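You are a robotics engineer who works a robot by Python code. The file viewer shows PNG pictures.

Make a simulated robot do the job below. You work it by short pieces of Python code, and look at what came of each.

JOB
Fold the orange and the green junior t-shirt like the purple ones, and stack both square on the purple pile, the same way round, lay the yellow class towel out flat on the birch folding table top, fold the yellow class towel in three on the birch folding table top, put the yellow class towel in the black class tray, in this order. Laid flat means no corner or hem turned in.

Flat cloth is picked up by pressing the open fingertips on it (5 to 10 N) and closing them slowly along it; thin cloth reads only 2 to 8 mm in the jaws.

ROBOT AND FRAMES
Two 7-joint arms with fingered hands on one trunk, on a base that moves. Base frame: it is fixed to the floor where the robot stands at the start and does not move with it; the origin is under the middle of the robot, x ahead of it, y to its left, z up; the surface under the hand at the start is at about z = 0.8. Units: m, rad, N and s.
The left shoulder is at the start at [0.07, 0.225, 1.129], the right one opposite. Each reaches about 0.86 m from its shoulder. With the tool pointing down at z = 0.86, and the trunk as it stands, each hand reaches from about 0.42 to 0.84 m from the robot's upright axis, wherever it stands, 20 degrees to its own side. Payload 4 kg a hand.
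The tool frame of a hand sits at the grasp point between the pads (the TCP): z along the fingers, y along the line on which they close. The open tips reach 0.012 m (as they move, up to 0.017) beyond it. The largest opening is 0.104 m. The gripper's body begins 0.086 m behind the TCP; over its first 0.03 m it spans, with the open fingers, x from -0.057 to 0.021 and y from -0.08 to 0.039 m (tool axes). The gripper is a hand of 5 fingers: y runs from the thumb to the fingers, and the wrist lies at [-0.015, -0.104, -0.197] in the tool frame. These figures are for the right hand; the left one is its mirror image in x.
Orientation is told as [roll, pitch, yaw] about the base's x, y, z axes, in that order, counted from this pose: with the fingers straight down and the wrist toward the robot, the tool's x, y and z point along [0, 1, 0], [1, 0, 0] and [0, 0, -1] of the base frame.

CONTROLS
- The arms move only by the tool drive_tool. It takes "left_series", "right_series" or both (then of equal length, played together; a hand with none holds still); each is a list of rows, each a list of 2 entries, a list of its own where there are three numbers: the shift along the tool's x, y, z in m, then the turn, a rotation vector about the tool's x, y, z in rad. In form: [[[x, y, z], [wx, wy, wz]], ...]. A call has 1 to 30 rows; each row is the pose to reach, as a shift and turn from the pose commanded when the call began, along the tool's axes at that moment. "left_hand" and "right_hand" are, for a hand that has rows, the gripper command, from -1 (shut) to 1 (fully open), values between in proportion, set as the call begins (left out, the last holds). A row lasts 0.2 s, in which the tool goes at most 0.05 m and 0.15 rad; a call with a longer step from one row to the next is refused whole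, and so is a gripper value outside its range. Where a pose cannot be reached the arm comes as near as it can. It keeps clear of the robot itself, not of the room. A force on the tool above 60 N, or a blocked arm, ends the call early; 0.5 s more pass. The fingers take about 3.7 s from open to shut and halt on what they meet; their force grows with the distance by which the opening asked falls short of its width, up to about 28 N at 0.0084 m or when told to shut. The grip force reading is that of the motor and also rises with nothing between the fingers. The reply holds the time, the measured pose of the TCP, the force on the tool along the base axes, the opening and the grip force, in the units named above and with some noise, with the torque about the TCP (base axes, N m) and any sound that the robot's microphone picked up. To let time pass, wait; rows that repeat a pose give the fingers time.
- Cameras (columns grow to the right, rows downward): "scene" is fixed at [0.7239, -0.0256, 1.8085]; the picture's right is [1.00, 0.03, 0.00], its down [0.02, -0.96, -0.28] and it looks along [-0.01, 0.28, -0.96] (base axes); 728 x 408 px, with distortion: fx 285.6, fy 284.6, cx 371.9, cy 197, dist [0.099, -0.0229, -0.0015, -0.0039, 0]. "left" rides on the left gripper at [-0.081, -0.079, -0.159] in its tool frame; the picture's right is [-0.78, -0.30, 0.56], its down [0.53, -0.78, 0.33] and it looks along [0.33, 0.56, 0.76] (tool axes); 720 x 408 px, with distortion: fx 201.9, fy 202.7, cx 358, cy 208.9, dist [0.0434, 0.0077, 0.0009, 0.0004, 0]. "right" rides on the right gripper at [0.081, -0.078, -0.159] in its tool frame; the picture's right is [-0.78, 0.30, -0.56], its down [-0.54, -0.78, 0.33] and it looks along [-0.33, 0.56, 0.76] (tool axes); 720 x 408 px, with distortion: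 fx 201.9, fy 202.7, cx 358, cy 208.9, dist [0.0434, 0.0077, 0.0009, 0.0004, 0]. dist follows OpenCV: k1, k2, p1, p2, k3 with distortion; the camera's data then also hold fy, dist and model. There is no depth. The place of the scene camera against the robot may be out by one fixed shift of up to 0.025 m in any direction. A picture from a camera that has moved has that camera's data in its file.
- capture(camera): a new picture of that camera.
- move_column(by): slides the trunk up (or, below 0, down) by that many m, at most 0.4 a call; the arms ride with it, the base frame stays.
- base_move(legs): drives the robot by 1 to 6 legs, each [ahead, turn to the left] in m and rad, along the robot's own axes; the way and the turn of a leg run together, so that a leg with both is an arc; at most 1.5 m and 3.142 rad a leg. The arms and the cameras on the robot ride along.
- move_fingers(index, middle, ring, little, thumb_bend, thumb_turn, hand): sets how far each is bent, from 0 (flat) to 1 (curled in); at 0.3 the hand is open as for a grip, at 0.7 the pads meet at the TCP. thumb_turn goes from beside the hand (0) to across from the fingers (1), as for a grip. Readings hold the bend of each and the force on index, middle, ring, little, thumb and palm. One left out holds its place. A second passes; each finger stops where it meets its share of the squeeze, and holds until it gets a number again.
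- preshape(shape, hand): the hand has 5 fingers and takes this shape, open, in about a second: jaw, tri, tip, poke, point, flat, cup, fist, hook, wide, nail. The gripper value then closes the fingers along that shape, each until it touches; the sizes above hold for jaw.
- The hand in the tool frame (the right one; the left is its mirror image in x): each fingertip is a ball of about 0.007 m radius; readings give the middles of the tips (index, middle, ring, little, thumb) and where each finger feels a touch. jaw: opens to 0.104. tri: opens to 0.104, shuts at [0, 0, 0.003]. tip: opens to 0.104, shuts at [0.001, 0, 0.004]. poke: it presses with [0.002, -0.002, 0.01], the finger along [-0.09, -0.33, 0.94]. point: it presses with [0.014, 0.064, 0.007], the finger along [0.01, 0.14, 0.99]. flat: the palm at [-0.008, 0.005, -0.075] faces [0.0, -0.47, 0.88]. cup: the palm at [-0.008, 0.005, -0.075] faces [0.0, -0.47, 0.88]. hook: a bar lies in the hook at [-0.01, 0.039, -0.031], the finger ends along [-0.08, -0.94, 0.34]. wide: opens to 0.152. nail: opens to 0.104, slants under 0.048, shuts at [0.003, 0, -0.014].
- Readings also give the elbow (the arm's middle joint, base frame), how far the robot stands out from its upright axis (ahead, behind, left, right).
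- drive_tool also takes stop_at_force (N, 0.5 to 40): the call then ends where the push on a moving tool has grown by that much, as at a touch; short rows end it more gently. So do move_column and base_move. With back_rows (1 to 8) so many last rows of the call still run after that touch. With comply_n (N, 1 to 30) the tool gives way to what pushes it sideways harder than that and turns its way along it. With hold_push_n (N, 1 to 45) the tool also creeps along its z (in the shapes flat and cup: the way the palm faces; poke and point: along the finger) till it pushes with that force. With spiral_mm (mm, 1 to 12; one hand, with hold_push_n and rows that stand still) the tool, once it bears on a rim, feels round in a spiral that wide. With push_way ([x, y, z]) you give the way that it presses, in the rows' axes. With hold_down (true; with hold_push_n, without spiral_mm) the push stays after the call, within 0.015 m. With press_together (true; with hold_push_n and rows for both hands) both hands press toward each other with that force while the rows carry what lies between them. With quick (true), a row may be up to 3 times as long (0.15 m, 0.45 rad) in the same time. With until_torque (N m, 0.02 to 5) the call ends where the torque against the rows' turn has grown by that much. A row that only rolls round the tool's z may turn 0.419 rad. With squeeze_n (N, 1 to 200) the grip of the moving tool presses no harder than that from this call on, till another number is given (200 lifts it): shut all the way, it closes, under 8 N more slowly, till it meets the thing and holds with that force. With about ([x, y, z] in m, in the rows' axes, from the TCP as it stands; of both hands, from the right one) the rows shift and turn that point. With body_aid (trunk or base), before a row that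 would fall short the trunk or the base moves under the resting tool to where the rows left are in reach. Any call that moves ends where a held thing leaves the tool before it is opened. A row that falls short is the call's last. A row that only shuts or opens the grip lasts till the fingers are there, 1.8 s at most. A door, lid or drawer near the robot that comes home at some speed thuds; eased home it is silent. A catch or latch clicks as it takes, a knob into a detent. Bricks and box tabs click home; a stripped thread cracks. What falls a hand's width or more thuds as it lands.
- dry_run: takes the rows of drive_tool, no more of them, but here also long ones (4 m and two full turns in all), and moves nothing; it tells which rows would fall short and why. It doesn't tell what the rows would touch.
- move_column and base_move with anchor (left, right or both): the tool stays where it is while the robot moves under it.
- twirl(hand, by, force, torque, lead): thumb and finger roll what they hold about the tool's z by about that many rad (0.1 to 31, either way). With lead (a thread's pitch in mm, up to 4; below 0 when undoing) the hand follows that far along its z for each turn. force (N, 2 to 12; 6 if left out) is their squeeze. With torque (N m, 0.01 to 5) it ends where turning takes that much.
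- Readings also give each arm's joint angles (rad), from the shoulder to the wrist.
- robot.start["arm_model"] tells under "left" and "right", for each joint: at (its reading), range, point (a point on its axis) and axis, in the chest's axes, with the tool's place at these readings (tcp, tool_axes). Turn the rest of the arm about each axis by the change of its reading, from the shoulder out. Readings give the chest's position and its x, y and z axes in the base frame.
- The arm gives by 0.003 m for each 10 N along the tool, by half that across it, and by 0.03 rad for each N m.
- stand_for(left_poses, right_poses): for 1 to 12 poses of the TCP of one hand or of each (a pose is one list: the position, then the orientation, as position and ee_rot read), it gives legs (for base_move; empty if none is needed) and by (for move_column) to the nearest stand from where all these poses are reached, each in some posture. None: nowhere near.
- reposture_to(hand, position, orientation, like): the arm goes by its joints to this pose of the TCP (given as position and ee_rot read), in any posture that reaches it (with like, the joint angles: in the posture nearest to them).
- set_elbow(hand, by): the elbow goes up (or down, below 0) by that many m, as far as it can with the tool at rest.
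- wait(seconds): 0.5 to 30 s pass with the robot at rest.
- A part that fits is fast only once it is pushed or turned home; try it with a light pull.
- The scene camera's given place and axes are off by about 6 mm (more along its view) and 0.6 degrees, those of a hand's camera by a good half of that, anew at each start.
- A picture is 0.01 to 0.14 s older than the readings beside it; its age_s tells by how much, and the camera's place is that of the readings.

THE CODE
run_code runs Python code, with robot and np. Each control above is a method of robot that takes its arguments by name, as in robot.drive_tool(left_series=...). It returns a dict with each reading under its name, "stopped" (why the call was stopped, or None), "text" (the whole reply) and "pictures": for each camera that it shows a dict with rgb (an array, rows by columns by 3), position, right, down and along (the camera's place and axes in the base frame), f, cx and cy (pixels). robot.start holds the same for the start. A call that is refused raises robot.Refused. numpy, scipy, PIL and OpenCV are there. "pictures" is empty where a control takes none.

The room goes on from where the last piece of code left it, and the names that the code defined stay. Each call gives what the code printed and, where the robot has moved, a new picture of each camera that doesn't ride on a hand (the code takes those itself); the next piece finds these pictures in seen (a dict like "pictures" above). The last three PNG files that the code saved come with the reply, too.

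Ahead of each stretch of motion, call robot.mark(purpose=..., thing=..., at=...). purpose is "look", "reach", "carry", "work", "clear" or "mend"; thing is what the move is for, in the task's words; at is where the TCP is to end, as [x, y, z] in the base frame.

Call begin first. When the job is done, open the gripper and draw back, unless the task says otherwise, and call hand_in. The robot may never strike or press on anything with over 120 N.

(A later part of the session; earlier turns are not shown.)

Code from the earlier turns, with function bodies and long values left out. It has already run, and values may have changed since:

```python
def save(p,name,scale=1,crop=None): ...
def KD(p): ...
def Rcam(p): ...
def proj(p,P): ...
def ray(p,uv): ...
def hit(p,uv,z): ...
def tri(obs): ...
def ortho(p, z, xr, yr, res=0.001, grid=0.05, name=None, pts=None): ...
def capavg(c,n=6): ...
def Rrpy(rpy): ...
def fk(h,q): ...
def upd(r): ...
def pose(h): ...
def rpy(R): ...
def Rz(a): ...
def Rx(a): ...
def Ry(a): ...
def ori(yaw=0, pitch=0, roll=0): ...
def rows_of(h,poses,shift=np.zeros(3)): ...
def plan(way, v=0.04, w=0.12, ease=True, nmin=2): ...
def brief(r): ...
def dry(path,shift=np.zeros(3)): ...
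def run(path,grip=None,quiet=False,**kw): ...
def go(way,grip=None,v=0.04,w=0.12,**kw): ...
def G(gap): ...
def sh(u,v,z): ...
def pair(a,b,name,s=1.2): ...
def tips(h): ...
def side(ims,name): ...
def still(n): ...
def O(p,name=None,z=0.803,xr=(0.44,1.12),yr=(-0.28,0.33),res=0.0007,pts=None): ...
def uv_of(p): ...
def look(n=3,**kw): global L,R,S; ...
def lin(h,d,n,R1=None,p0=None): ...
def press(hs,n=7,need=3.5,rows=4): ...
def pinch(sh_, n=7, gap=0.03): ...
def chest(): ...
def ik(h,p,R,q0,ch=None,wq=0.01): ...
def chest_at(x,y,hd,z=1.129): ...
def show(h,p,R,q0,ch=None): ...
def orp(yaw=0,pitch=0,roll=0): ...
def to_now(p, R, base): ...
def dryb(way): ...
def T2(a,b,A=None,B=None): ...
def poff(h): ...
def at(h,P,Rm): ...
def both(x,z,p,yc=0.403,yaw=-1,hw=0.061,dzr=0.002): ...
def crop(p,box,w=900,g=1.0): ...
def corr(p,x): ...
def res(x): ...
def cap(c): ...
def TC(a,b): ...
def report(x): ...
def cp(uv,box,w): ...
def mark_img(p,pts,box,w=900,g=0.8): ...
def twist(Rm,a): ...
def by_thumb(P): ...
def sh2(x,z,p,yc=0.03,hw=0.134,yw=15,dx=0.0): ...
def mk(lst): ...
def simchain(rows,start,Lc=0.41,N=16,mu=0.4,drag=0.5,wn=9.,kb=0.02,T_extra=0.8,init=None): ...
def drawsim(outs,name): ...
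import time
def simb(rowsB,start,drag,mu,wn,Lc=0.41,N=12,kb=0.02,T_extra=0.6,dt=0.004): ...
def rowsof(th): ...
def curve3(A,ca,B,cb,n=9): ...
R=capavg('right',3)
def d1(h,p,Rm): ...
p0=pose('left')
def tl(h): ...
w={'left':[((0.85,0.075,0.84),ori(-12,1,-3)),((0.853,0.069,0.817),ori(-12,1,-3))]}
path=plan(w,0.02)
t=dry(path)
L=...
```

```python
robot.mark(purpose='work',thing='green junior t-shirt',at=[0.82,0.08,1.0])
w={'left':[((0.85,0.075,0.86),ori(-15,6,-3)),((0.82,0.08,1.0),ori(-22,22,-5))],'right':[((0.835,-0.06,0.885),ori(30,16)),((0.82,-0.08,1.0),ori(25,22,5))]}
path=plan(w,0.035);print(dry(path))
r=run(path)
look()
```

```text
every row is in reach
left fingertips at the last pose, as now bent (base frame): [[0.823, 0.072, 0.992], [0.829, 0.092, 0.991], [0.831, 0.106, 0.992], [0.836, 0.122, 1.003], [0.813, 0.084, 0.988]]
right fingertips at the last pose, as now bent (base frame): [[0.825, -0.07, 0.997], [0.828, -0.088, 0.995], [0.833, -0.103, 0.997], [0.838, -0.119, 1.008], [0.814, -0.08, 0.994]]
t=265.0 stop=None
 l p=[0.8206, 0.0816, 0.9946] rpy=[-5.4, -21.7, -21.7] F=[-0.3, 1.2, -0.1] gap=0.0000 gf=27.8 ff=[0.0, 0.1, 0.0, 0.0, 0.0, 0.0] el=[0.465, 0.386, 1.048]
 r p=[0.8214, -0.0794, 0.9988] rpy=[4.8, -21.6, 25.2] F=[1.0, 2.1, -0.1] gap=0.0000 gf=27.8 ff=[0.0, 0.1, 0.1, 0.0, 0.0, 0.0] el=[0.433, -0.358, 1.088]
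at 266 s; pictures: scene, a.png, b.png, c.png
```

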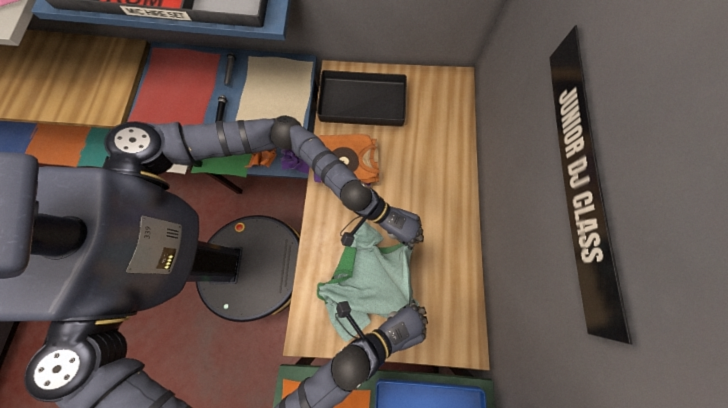

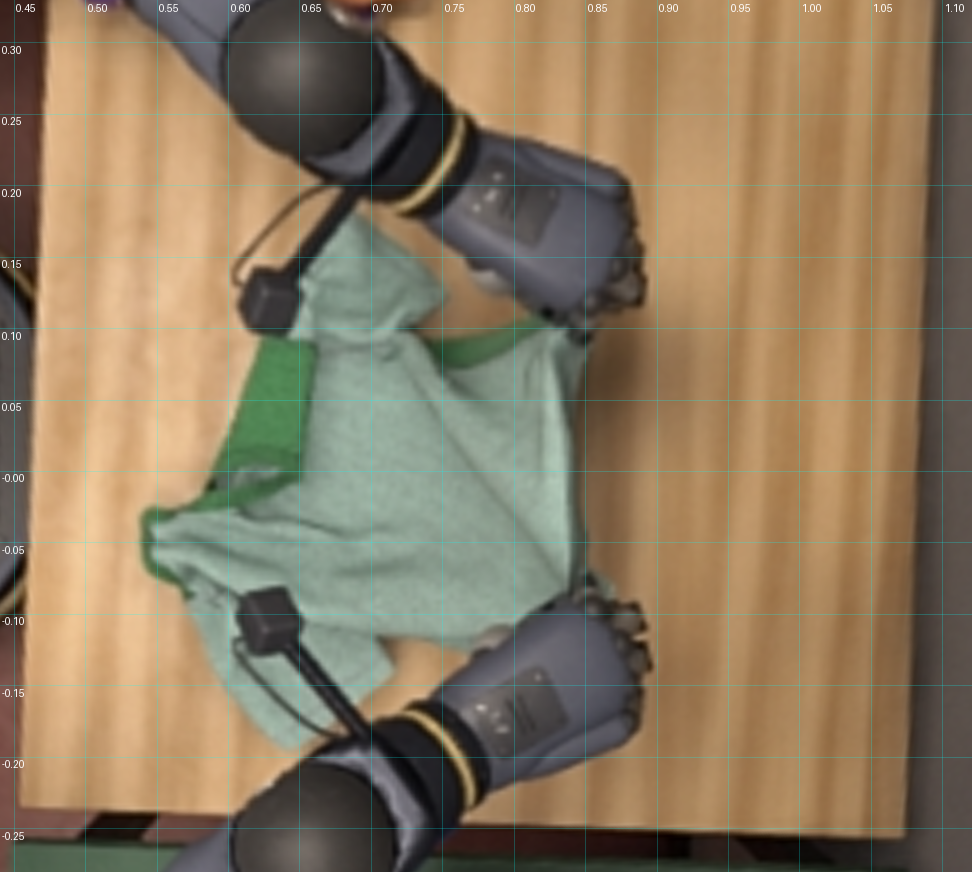

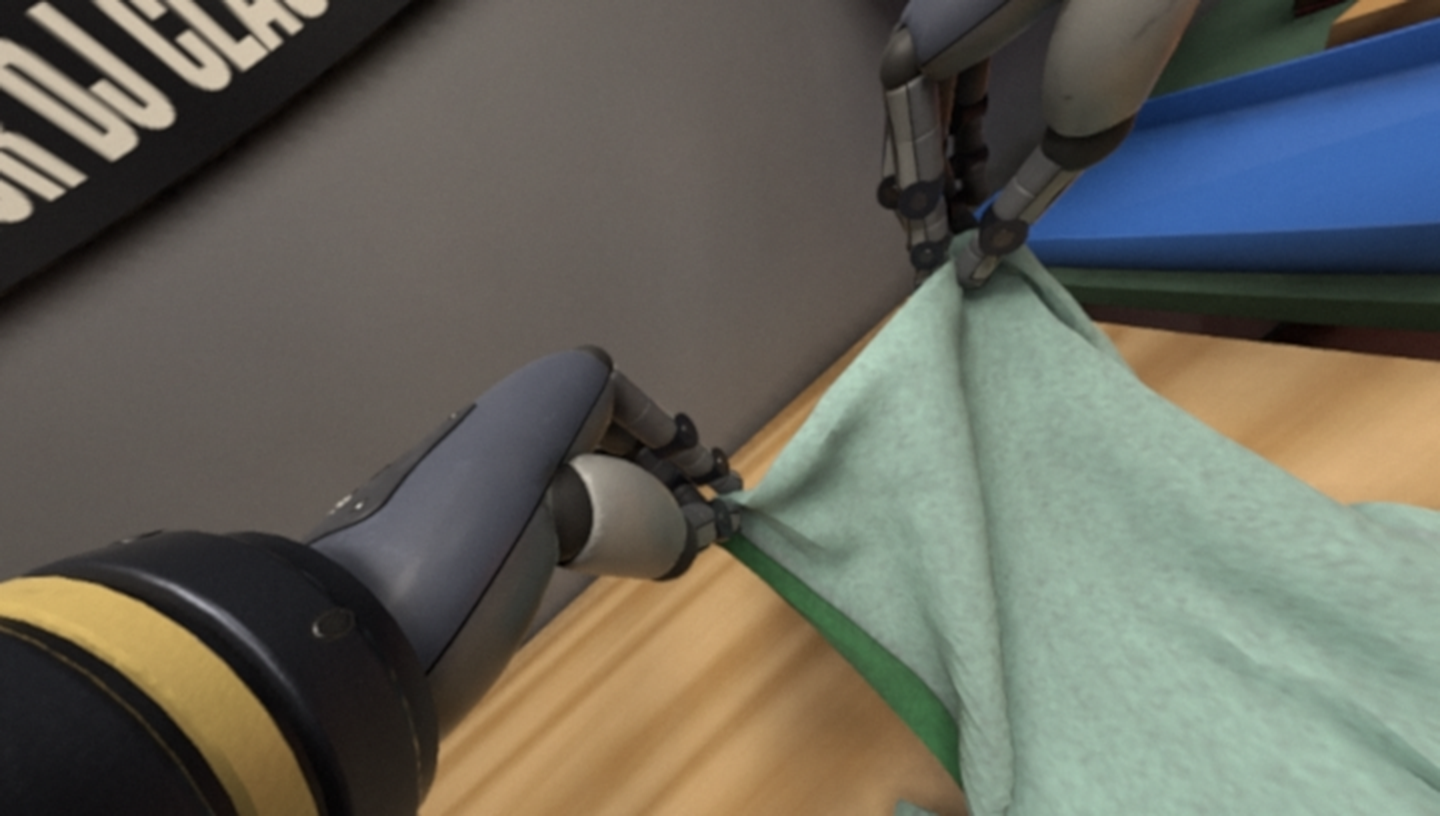

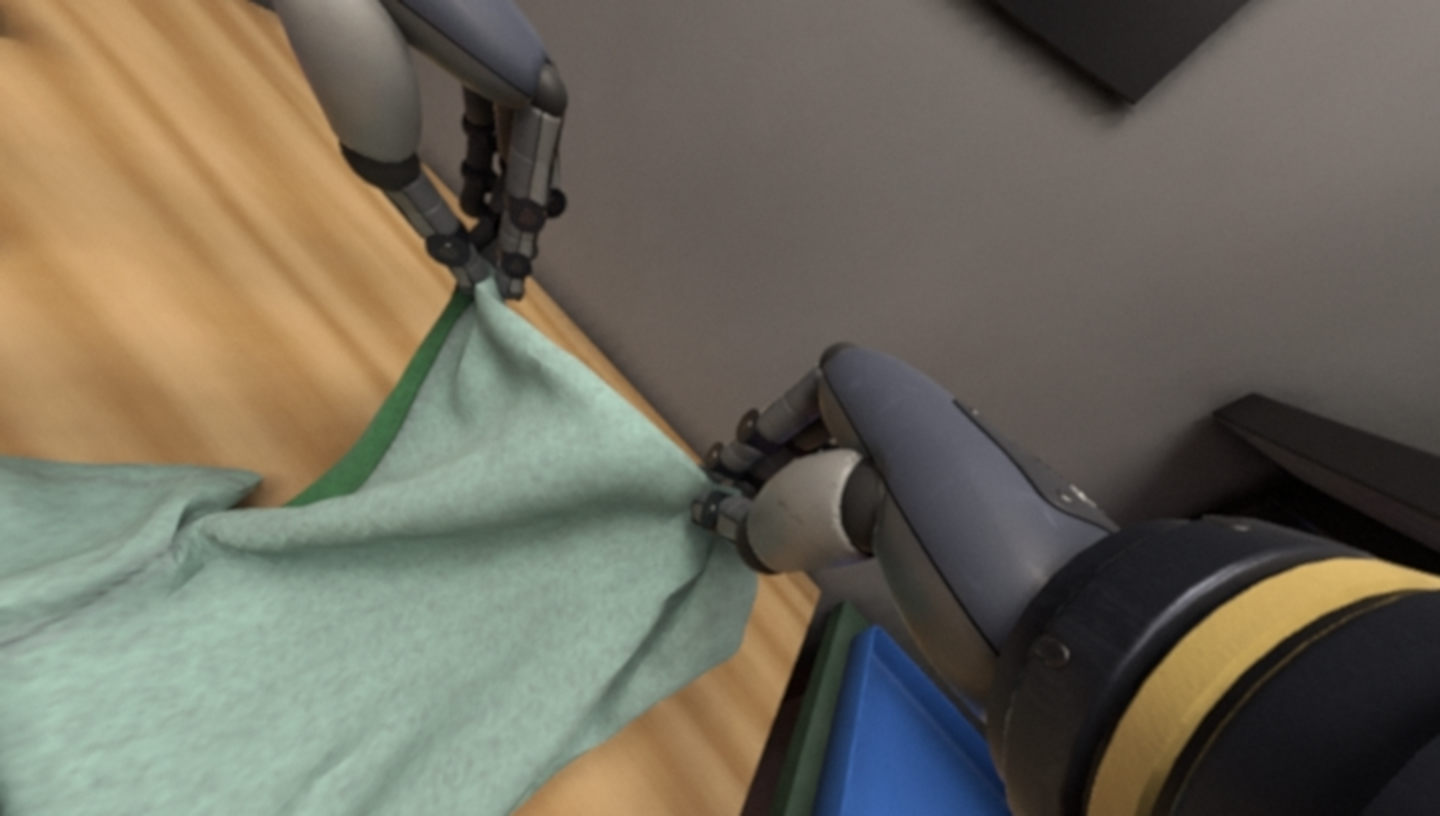

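```python
robot.mark(purpose='work',thing='green junior t-shirt',at=[0.84,0.10,0.835])
pts=[(0.82,-0.055,0.955),(0.825,0.005,0.925),(0.835,0.065,0.88),(0.84,0.10,0.835)]
w={'left':[((x-0.01,y+0.168,z+0.005),ori(-22,22-3*i,-5)) for i,(x,y,z) in enumerate(pts)],'right':[((x,y,z),ori(25,22-3*i,5)) for i,(x,y,z) in enumerate(pts)]}
path=plan(w,0.042);print(dry(path))
r=run(path)
look()
```

```text
every row is in reach
left fingertips at the last pose, as now bent (base frame): [[0.832, 0.259, 0.837], [0.838, 0.278, 0.837], [0.84, 0.293, 0.838], [0.847, 0.308, 0.849], [0.823, 0.271, 0.835]]
right fingertips at the last pose, as now bent (base frame): [[0.843, 0.11, 0.833], [0.846, 0.092, 0.831], [0.852, 0.076, 0.834], [0.858, 0.062, 0.844], [0.832, 0.1, 0.831]]
t=267.7 stop=None
 l p=[0.8301, 0.268, 0.8397] rpy=[-4.9, -13.0, -22.0] F=[0.2, 0.4, 1.1] gap=0.0000 gf=27.7 ff=[0.0, 0.1, 0.1, 0.1, 0.0, 0.0] el=[0.415, 0.459, 1.01]
 r p=[0.8404, 0.1008, 0.8361] rpy=[5.1, -13.4, 25.0] F=[-0.9, 1.5, 2.2] gap=0.0000 gf=27.9 ff=[0.0, 0.0, 0.0, 0.0, 0.1, 0.1] el=[0.48, -0.185, 1.031]
at 268 s; pictures: scene, a.png, b.png, c.png
```

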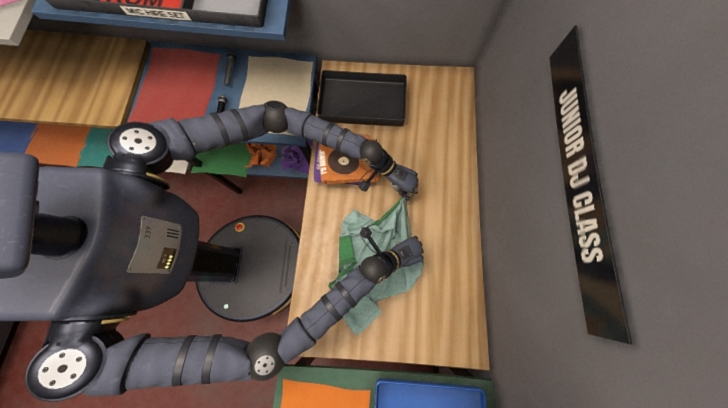

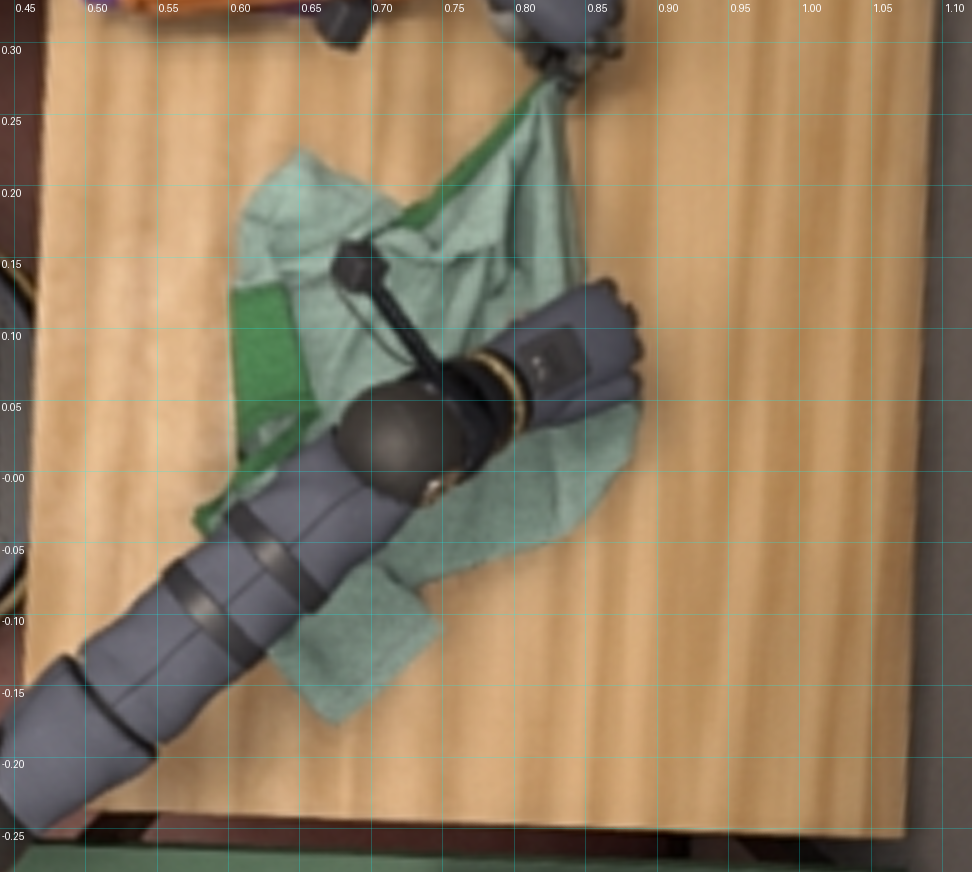

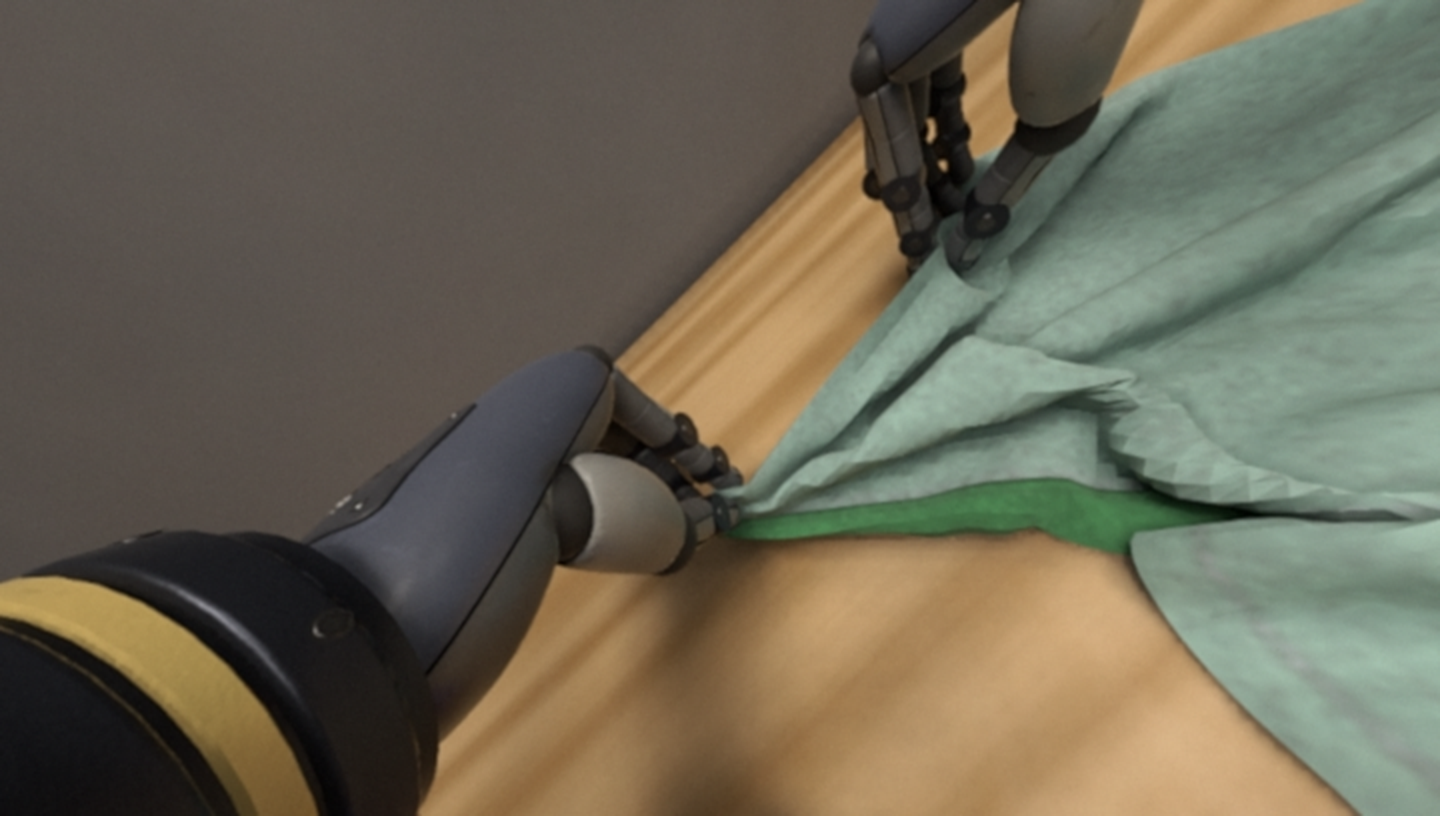

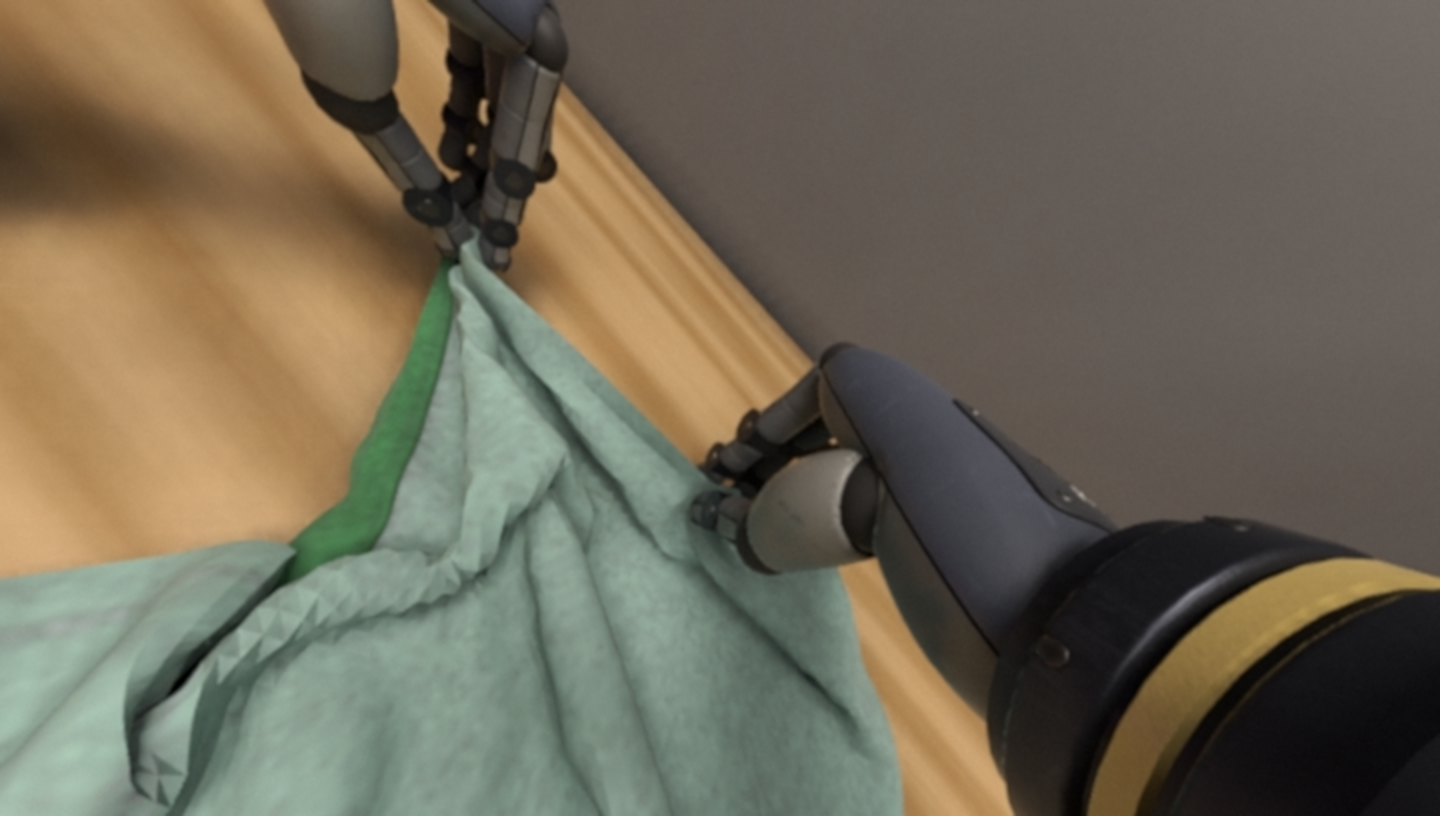

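```python
S=capavg('scene',12);L=capavg('left',8);R=capavg('right',8)
O(S,'a.png',0.81,(0.62,0.93),(-0.2,0.1),0.0003)
crop(L,(450,0,720,170),1200,0.75).save('b.png')
crop(R,(300,230,520,408),1000,0.75).save('c.png')
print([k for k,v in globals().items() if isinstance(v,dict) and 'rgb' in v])
```

```text
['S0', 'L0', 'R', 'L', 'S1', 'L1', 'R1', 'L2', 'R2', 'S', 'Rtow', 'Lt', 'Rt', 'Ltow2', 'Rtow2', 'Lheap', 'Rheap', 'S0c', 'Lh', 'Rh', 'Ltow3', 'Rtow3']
at 268 s; pictures: a.png, b.png, c.png
```

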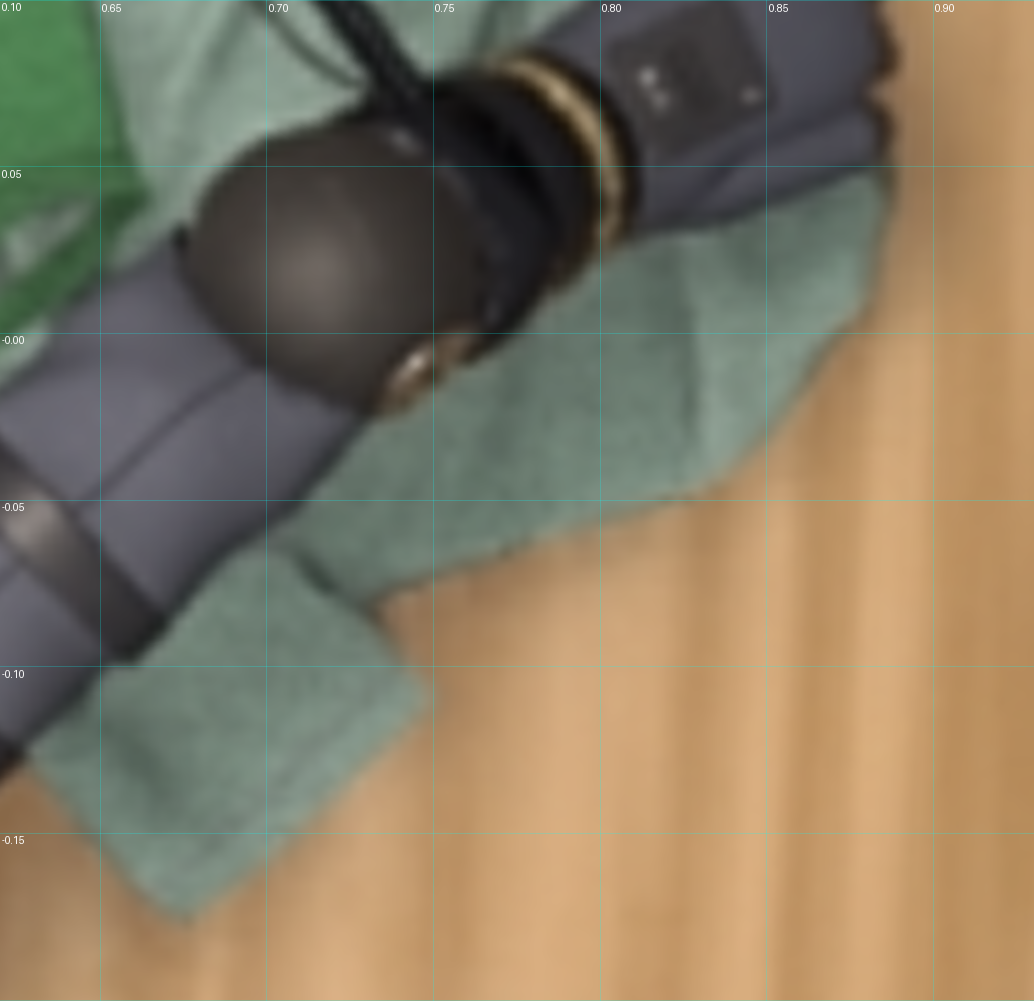

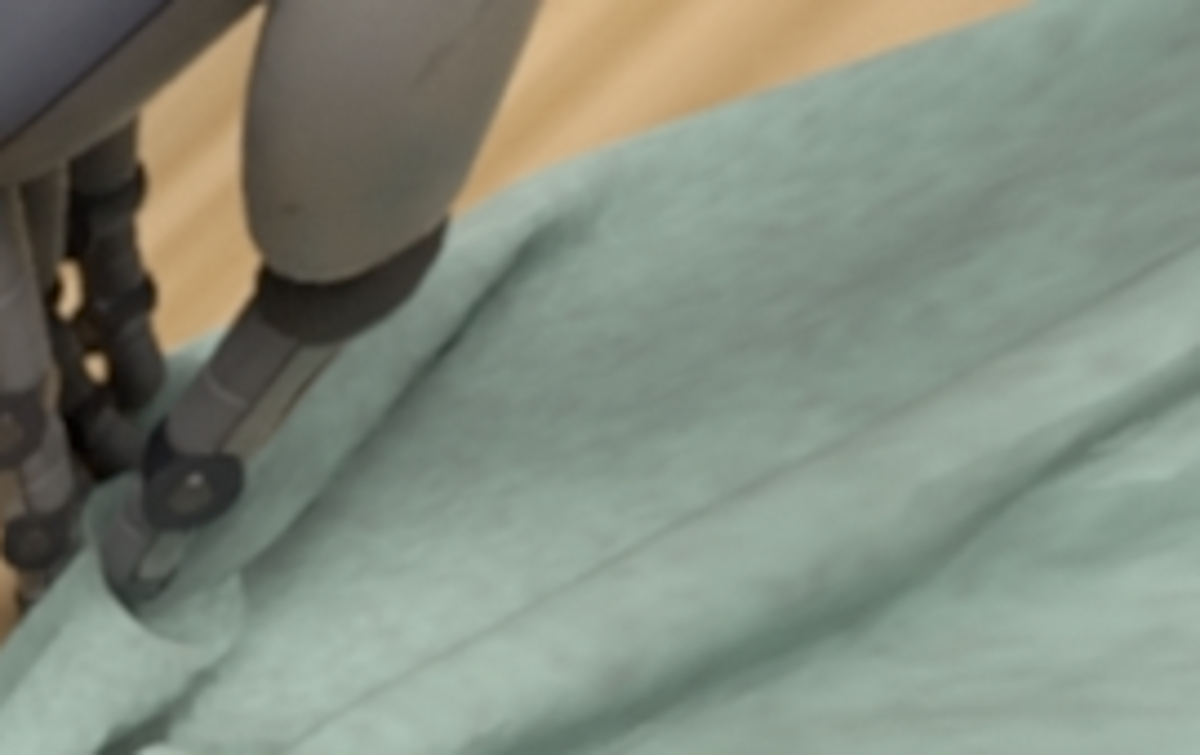

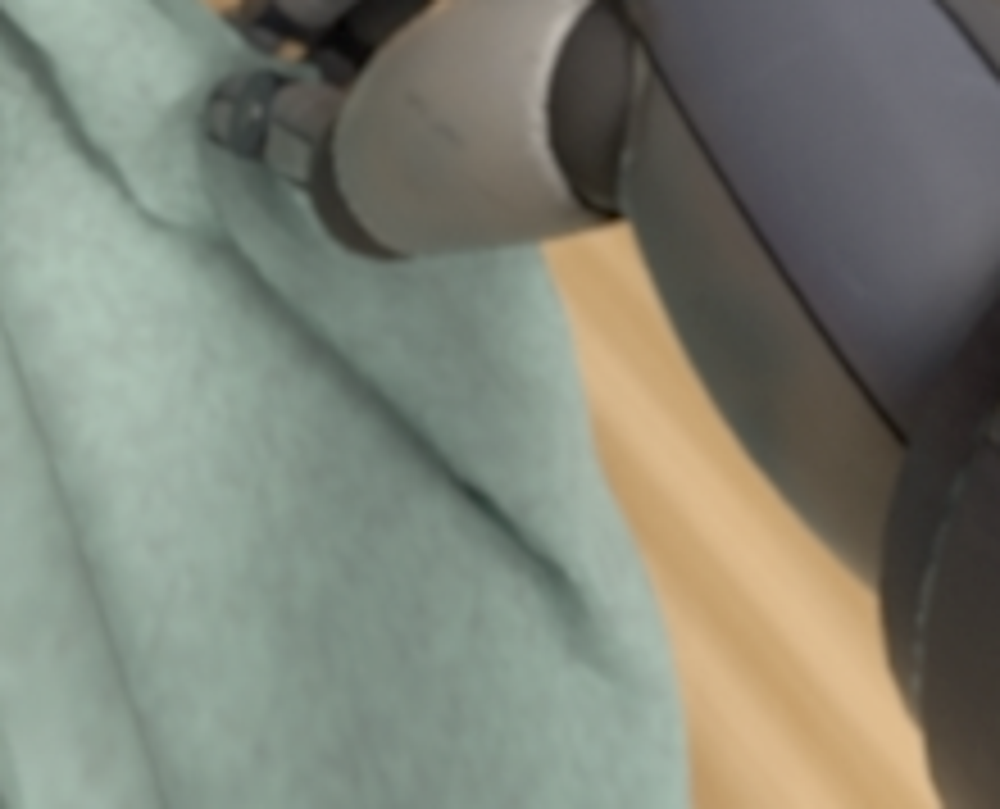

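```python
robot.mark(purpose='mend',thing='green junior t-shirt',at=[0.80,0.16,1.22])
pl,pr=pose('left'),pose('right')
w={'left':[((0.83,0.262,0.86),ori(-22,14,-5)),((0.82,0.22,1.02),ori(-20,28)),((0.80,0.16,1.22),ori(-18,42))],
   'right':[((0.842,0.09,0.875),ori(25,13,5)),((0.77,-0.04,0.93),ori(32,28)),((0.70,-0.09,0.93),ori(42,45))]}
path=plan(w,0.04);path={'left':[pl]*3+path['left'],'right':[pr]*3+path['right']};print(dry(path))
r=run(path,{'right':G(0.06)})
time.sleep(1.5)
look()
```

```text
every row is in reach
left fingertips at the last pose, as now bent (base frame): [[0.805, 0.151, 1.221], [0.809, 0.171, 1.218], [0.808, 0.186, 1.22], [0.807, 0.203, 1.231], [0.797, 0.161, 1.214]]
right fingertips at the last pose, as now bent (base frame): [[0.701, -0.08, 0.932], [0.71, -0.096, 0.929], [0.718, -0.11, 0.931], [0.723, -0.126, 0.941], [0.696, -0.091, 0.923]]
t=272.6 stop=None
 l p=[0.7998, 0.1607, 1.2209] rpy=[-0.1, -41.9, -17.8] F=[0.1, -0.5, 0.2] gap=0.0000 gf=27.6 ff=[0.1, 0.0, 0.0, 0.0, 0.1, 0.1] el=[0.452, 0.442, 1.119]
 r p=[0.6997, -0.0906, 0.9305] rpy=[0.1, -44.8, 41.7] F=[-0.1, 4.2, 2.9] gap=0.0598 gf=0.0 ff=[0.0, 0.0, 0.0, 0.1, 0.0, 0.0] el=[0.316, -0.445, 1.027]
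at 275 s; pictures: scene, a.png, b.png, c.png
```

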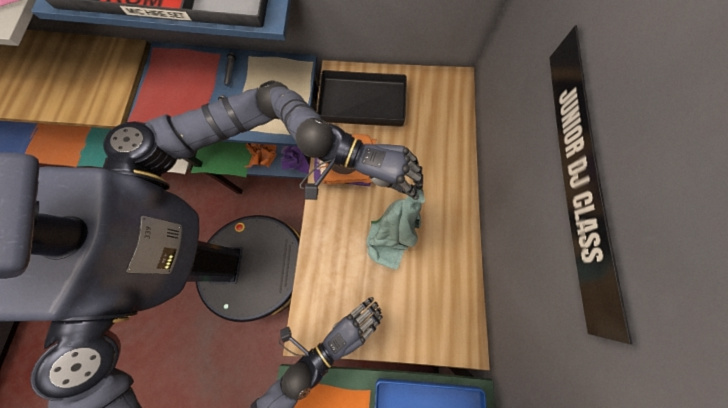

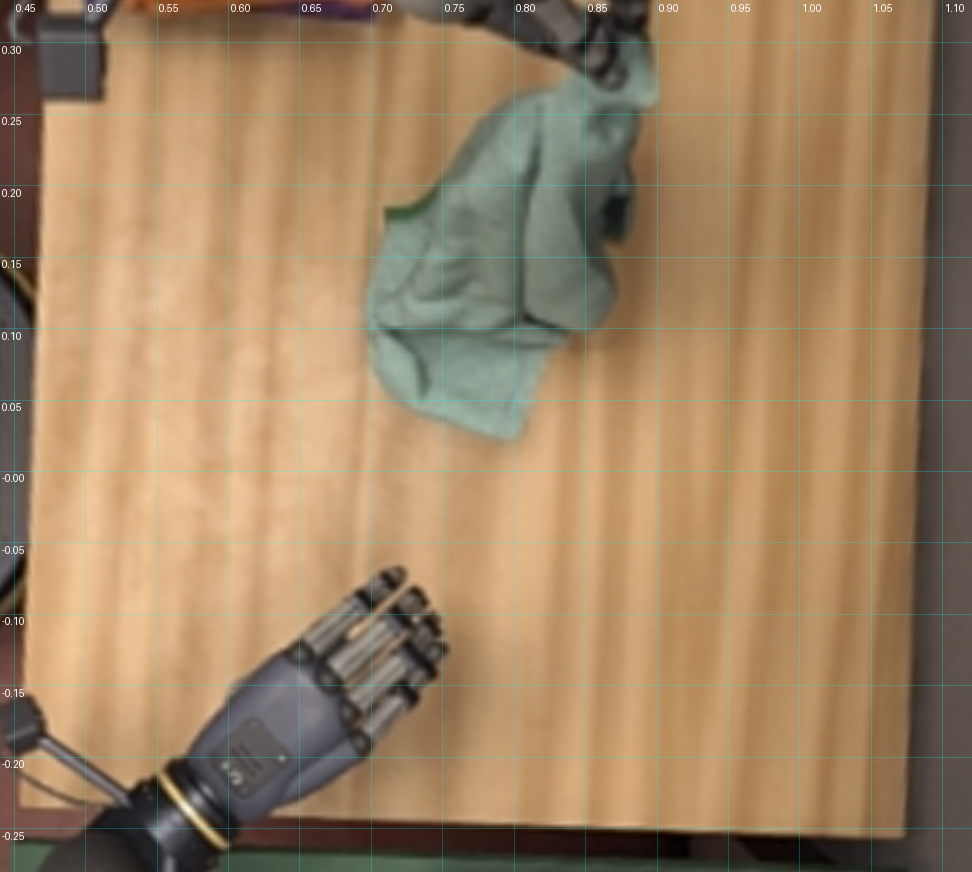

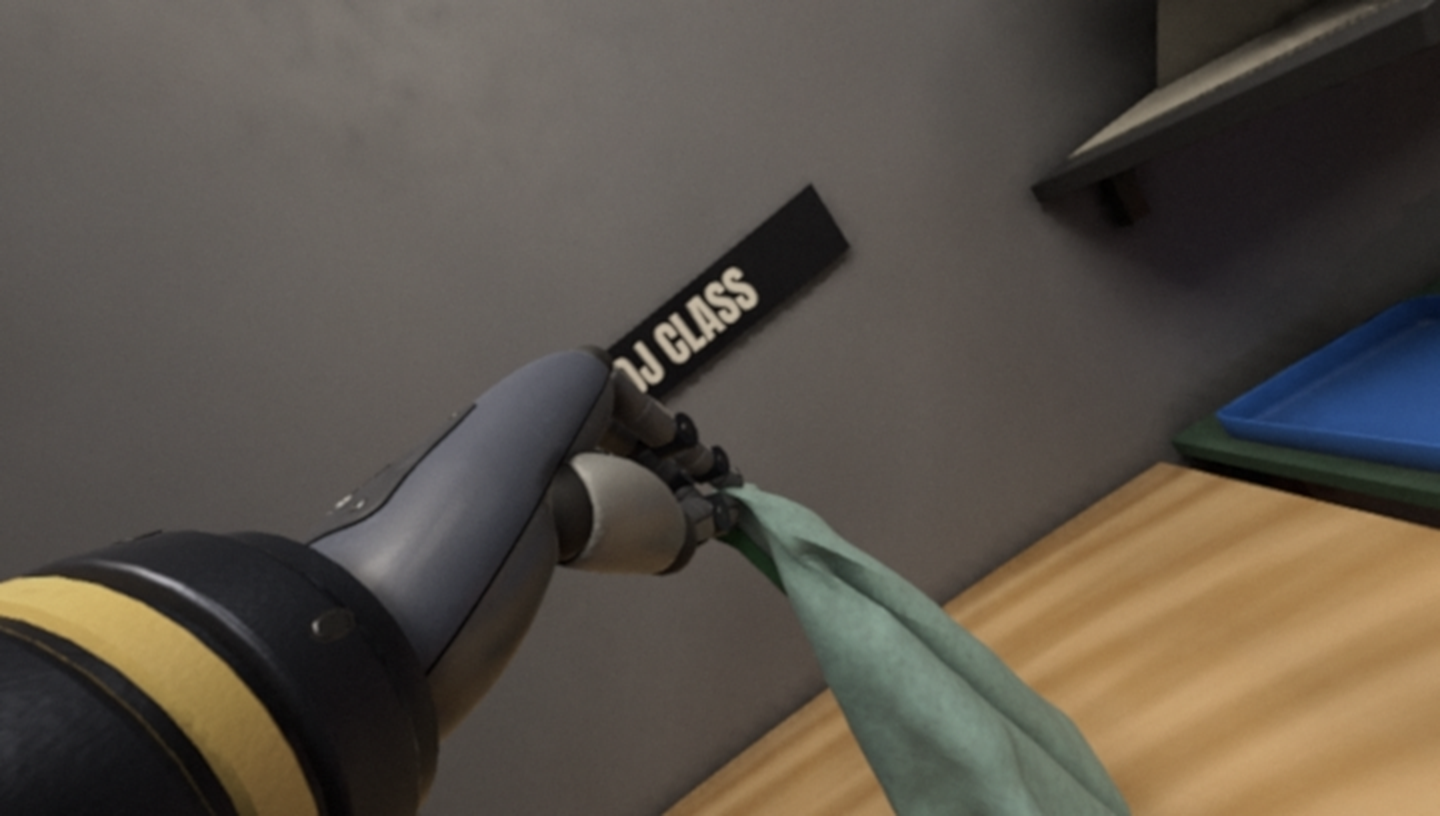

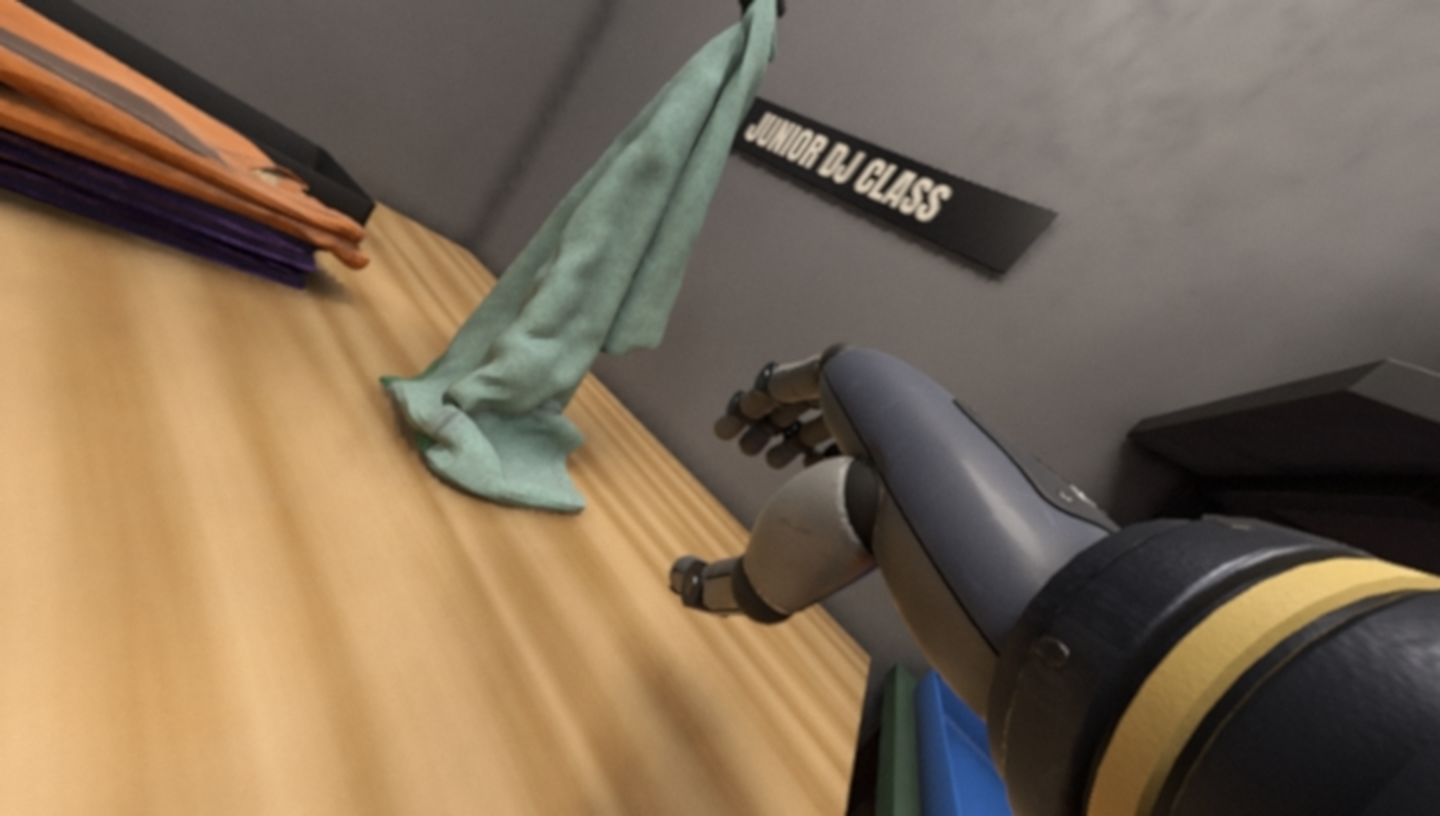

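```python
S=capavg('scene',12);L=capavg('left',8);R=capavg('right',12)
crop(S,(350,170,450,280),900,0.7).save('a.png')
crop(R,(220,0,420,270),800,0.8).save('c.png')
crop(L,(340,220,600,408),1000,0.8).save('b.png')
for uv in [(657,347),(610,352),(700,230)]:
    o,d=R['position'],ray(R,np.array(uv)/2)
    d=np.array(d).ravel()[-3:] if not isinstance(d,tuple) else np.array(d[1]).ravel()
    for x in (0.82,0.85,0.87): print(uv,np.round(o+d*(x-o[0])/d[0],3),np.round(proj(S,(o+d*(x-o[0])/d[0])[None]),1))
```

```text
(657, 347) [0.82  0.07  0.951] [[407.3 249.9]]
(657, 347) [0.85  0.09  0.947] [[417.3 243.2]]
(657, 347) [0.87  0.104 0.945] [[423.9 238.8]]
(610, 352) [0.82  0.109 0.919] [[406.  238.1]]
(610, 352) [0.85  0.133 0.912] [[415.3 230.7]]
(610, 352) [0.87  0.15  0.907] [[421.4 225.9]]
(700, 230) [0.82  0.103 1.054] [[411.6 232.6]]
(700, 230) [0.85  0.127 1.06 ] [[423.3 223.2]]
(700, 230) [0.87  0.144 1.064] [[431.2 217. ]]
at 275 s; pictures: a.png, c.png, b.png
```

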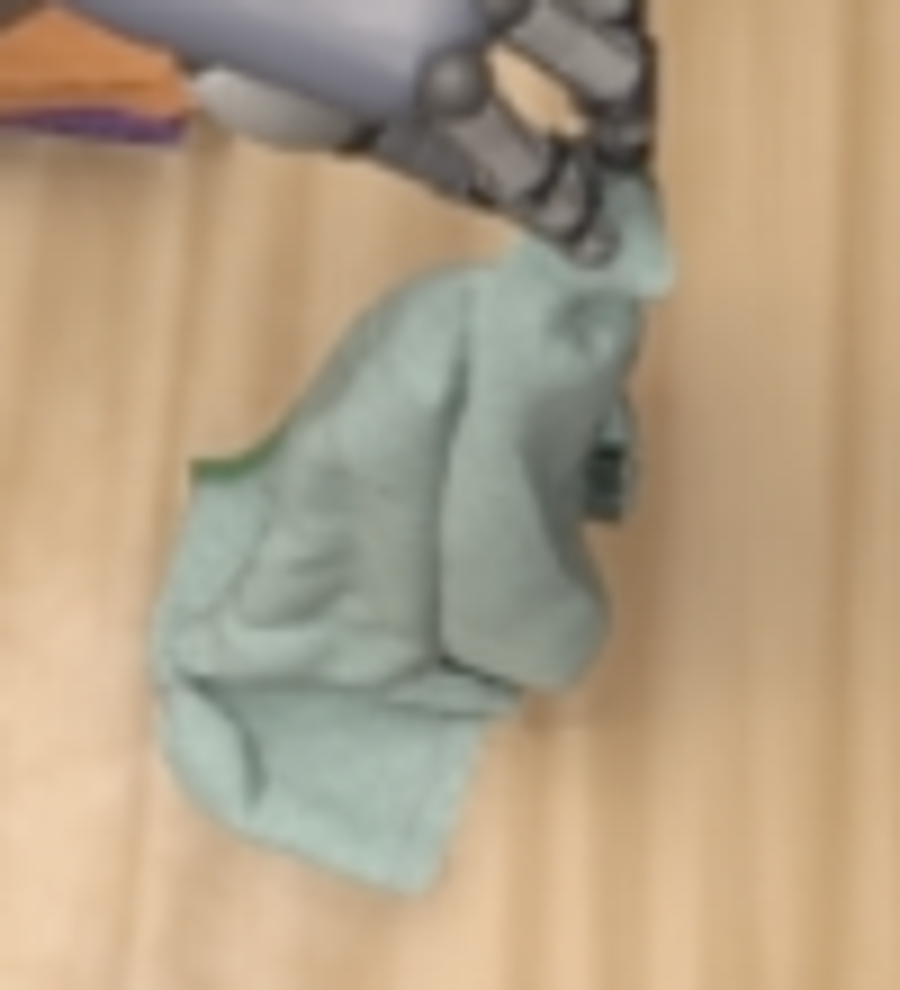

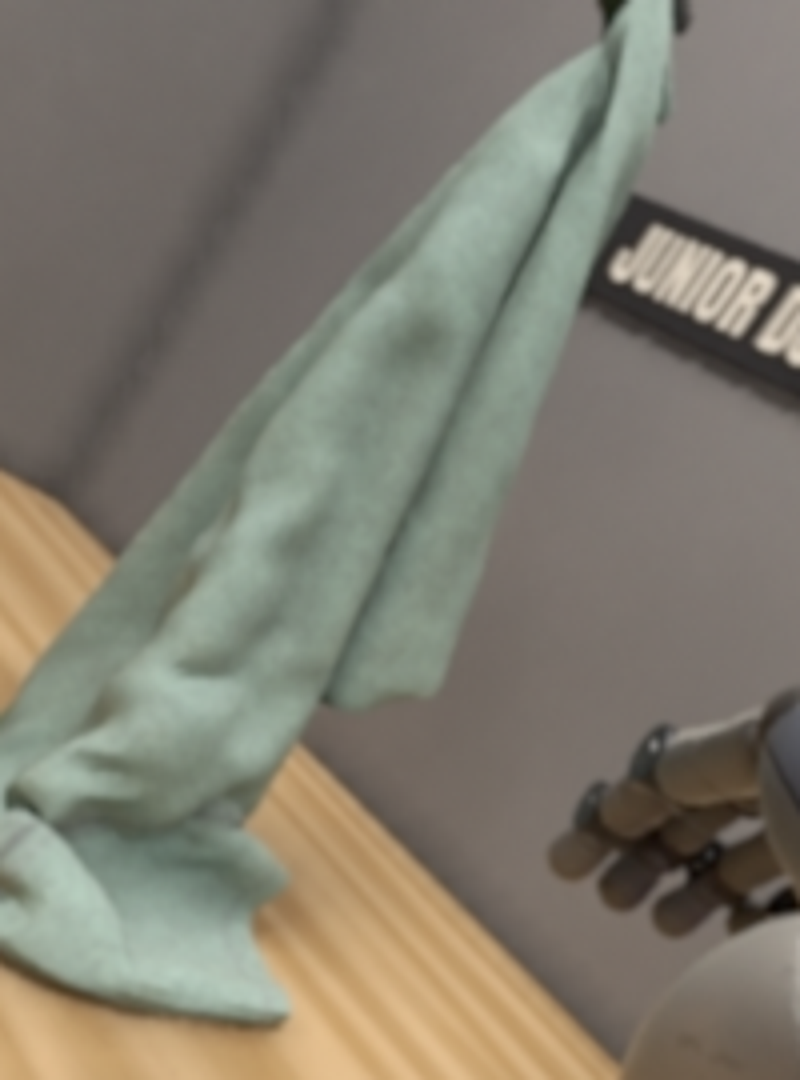

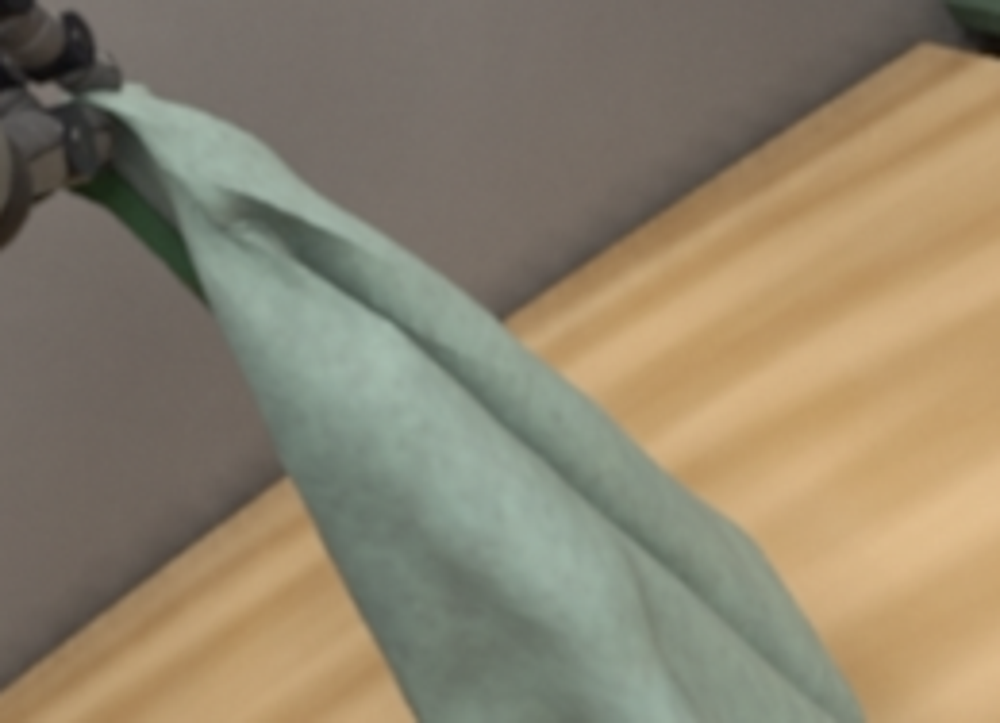

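```python
robot.mark(purpose='mend',thing='green junior t-shirt',at=[0.52,0.19,0.87])
w={'left':[((0.73,0.165,1.13),ori(-22,38)),((0.61,0.18,0.98),ori(-28,30)),((0.515,0.19,0.87),ori(-35,22))],
   'right':[((0.72,-0.08,0.94),ori(45,35)),((0.76,-0.06,0.95),ori(52,22)),((0.80,-0.04,0.95),ori(60,12))]}
path=plan(w,0.035);print(dry(path))
r=run(path)
look()
```

```text
every row is in reach
left fingertips at the last pose, as now bent (base frame): [[0.519, 0.18, 0.866], [0.527, 0.199, 0.865], [0.531, 0.213, 0.868], [0.539, 0.227, 0.881], [0.512, 0.193, 0.863]]
right fingertips at the last pose, as now bent (base frame): [[0.813, -0.004, 0.954], [0.828, -0.012, 0.954], [0.842, -0.022, 0.958], [0.854, -0.029, 0.97], [0.782, -0.071, 0.939]]
t=278.9 stop=None
 l p=[0.5157, 0.1909, 0.8687] rpy=[-0.1, -22.0, -35.3] F=[0.0, -0.8, 0.8] gap=0.0000 gf=27.9 ff=[0.1, 0.0, 0.0, 0.0, 0.0, 0.0] el=[0.251, 0.582, 1.025]
 r p=[0.7998, -0.039, 0.9495] rpy=[0.2, -11.9, 60.3] F=[-1.1, 0.8, 0.9] gap=0.0598 gf=0.1 ff=[0.0, 0.0, 0.0, 0.0, 0.1, 0.0] el=[0.466, -0.255, 1.234]
at 279 s; pictures: scene, a.png, b.png, c.png
```

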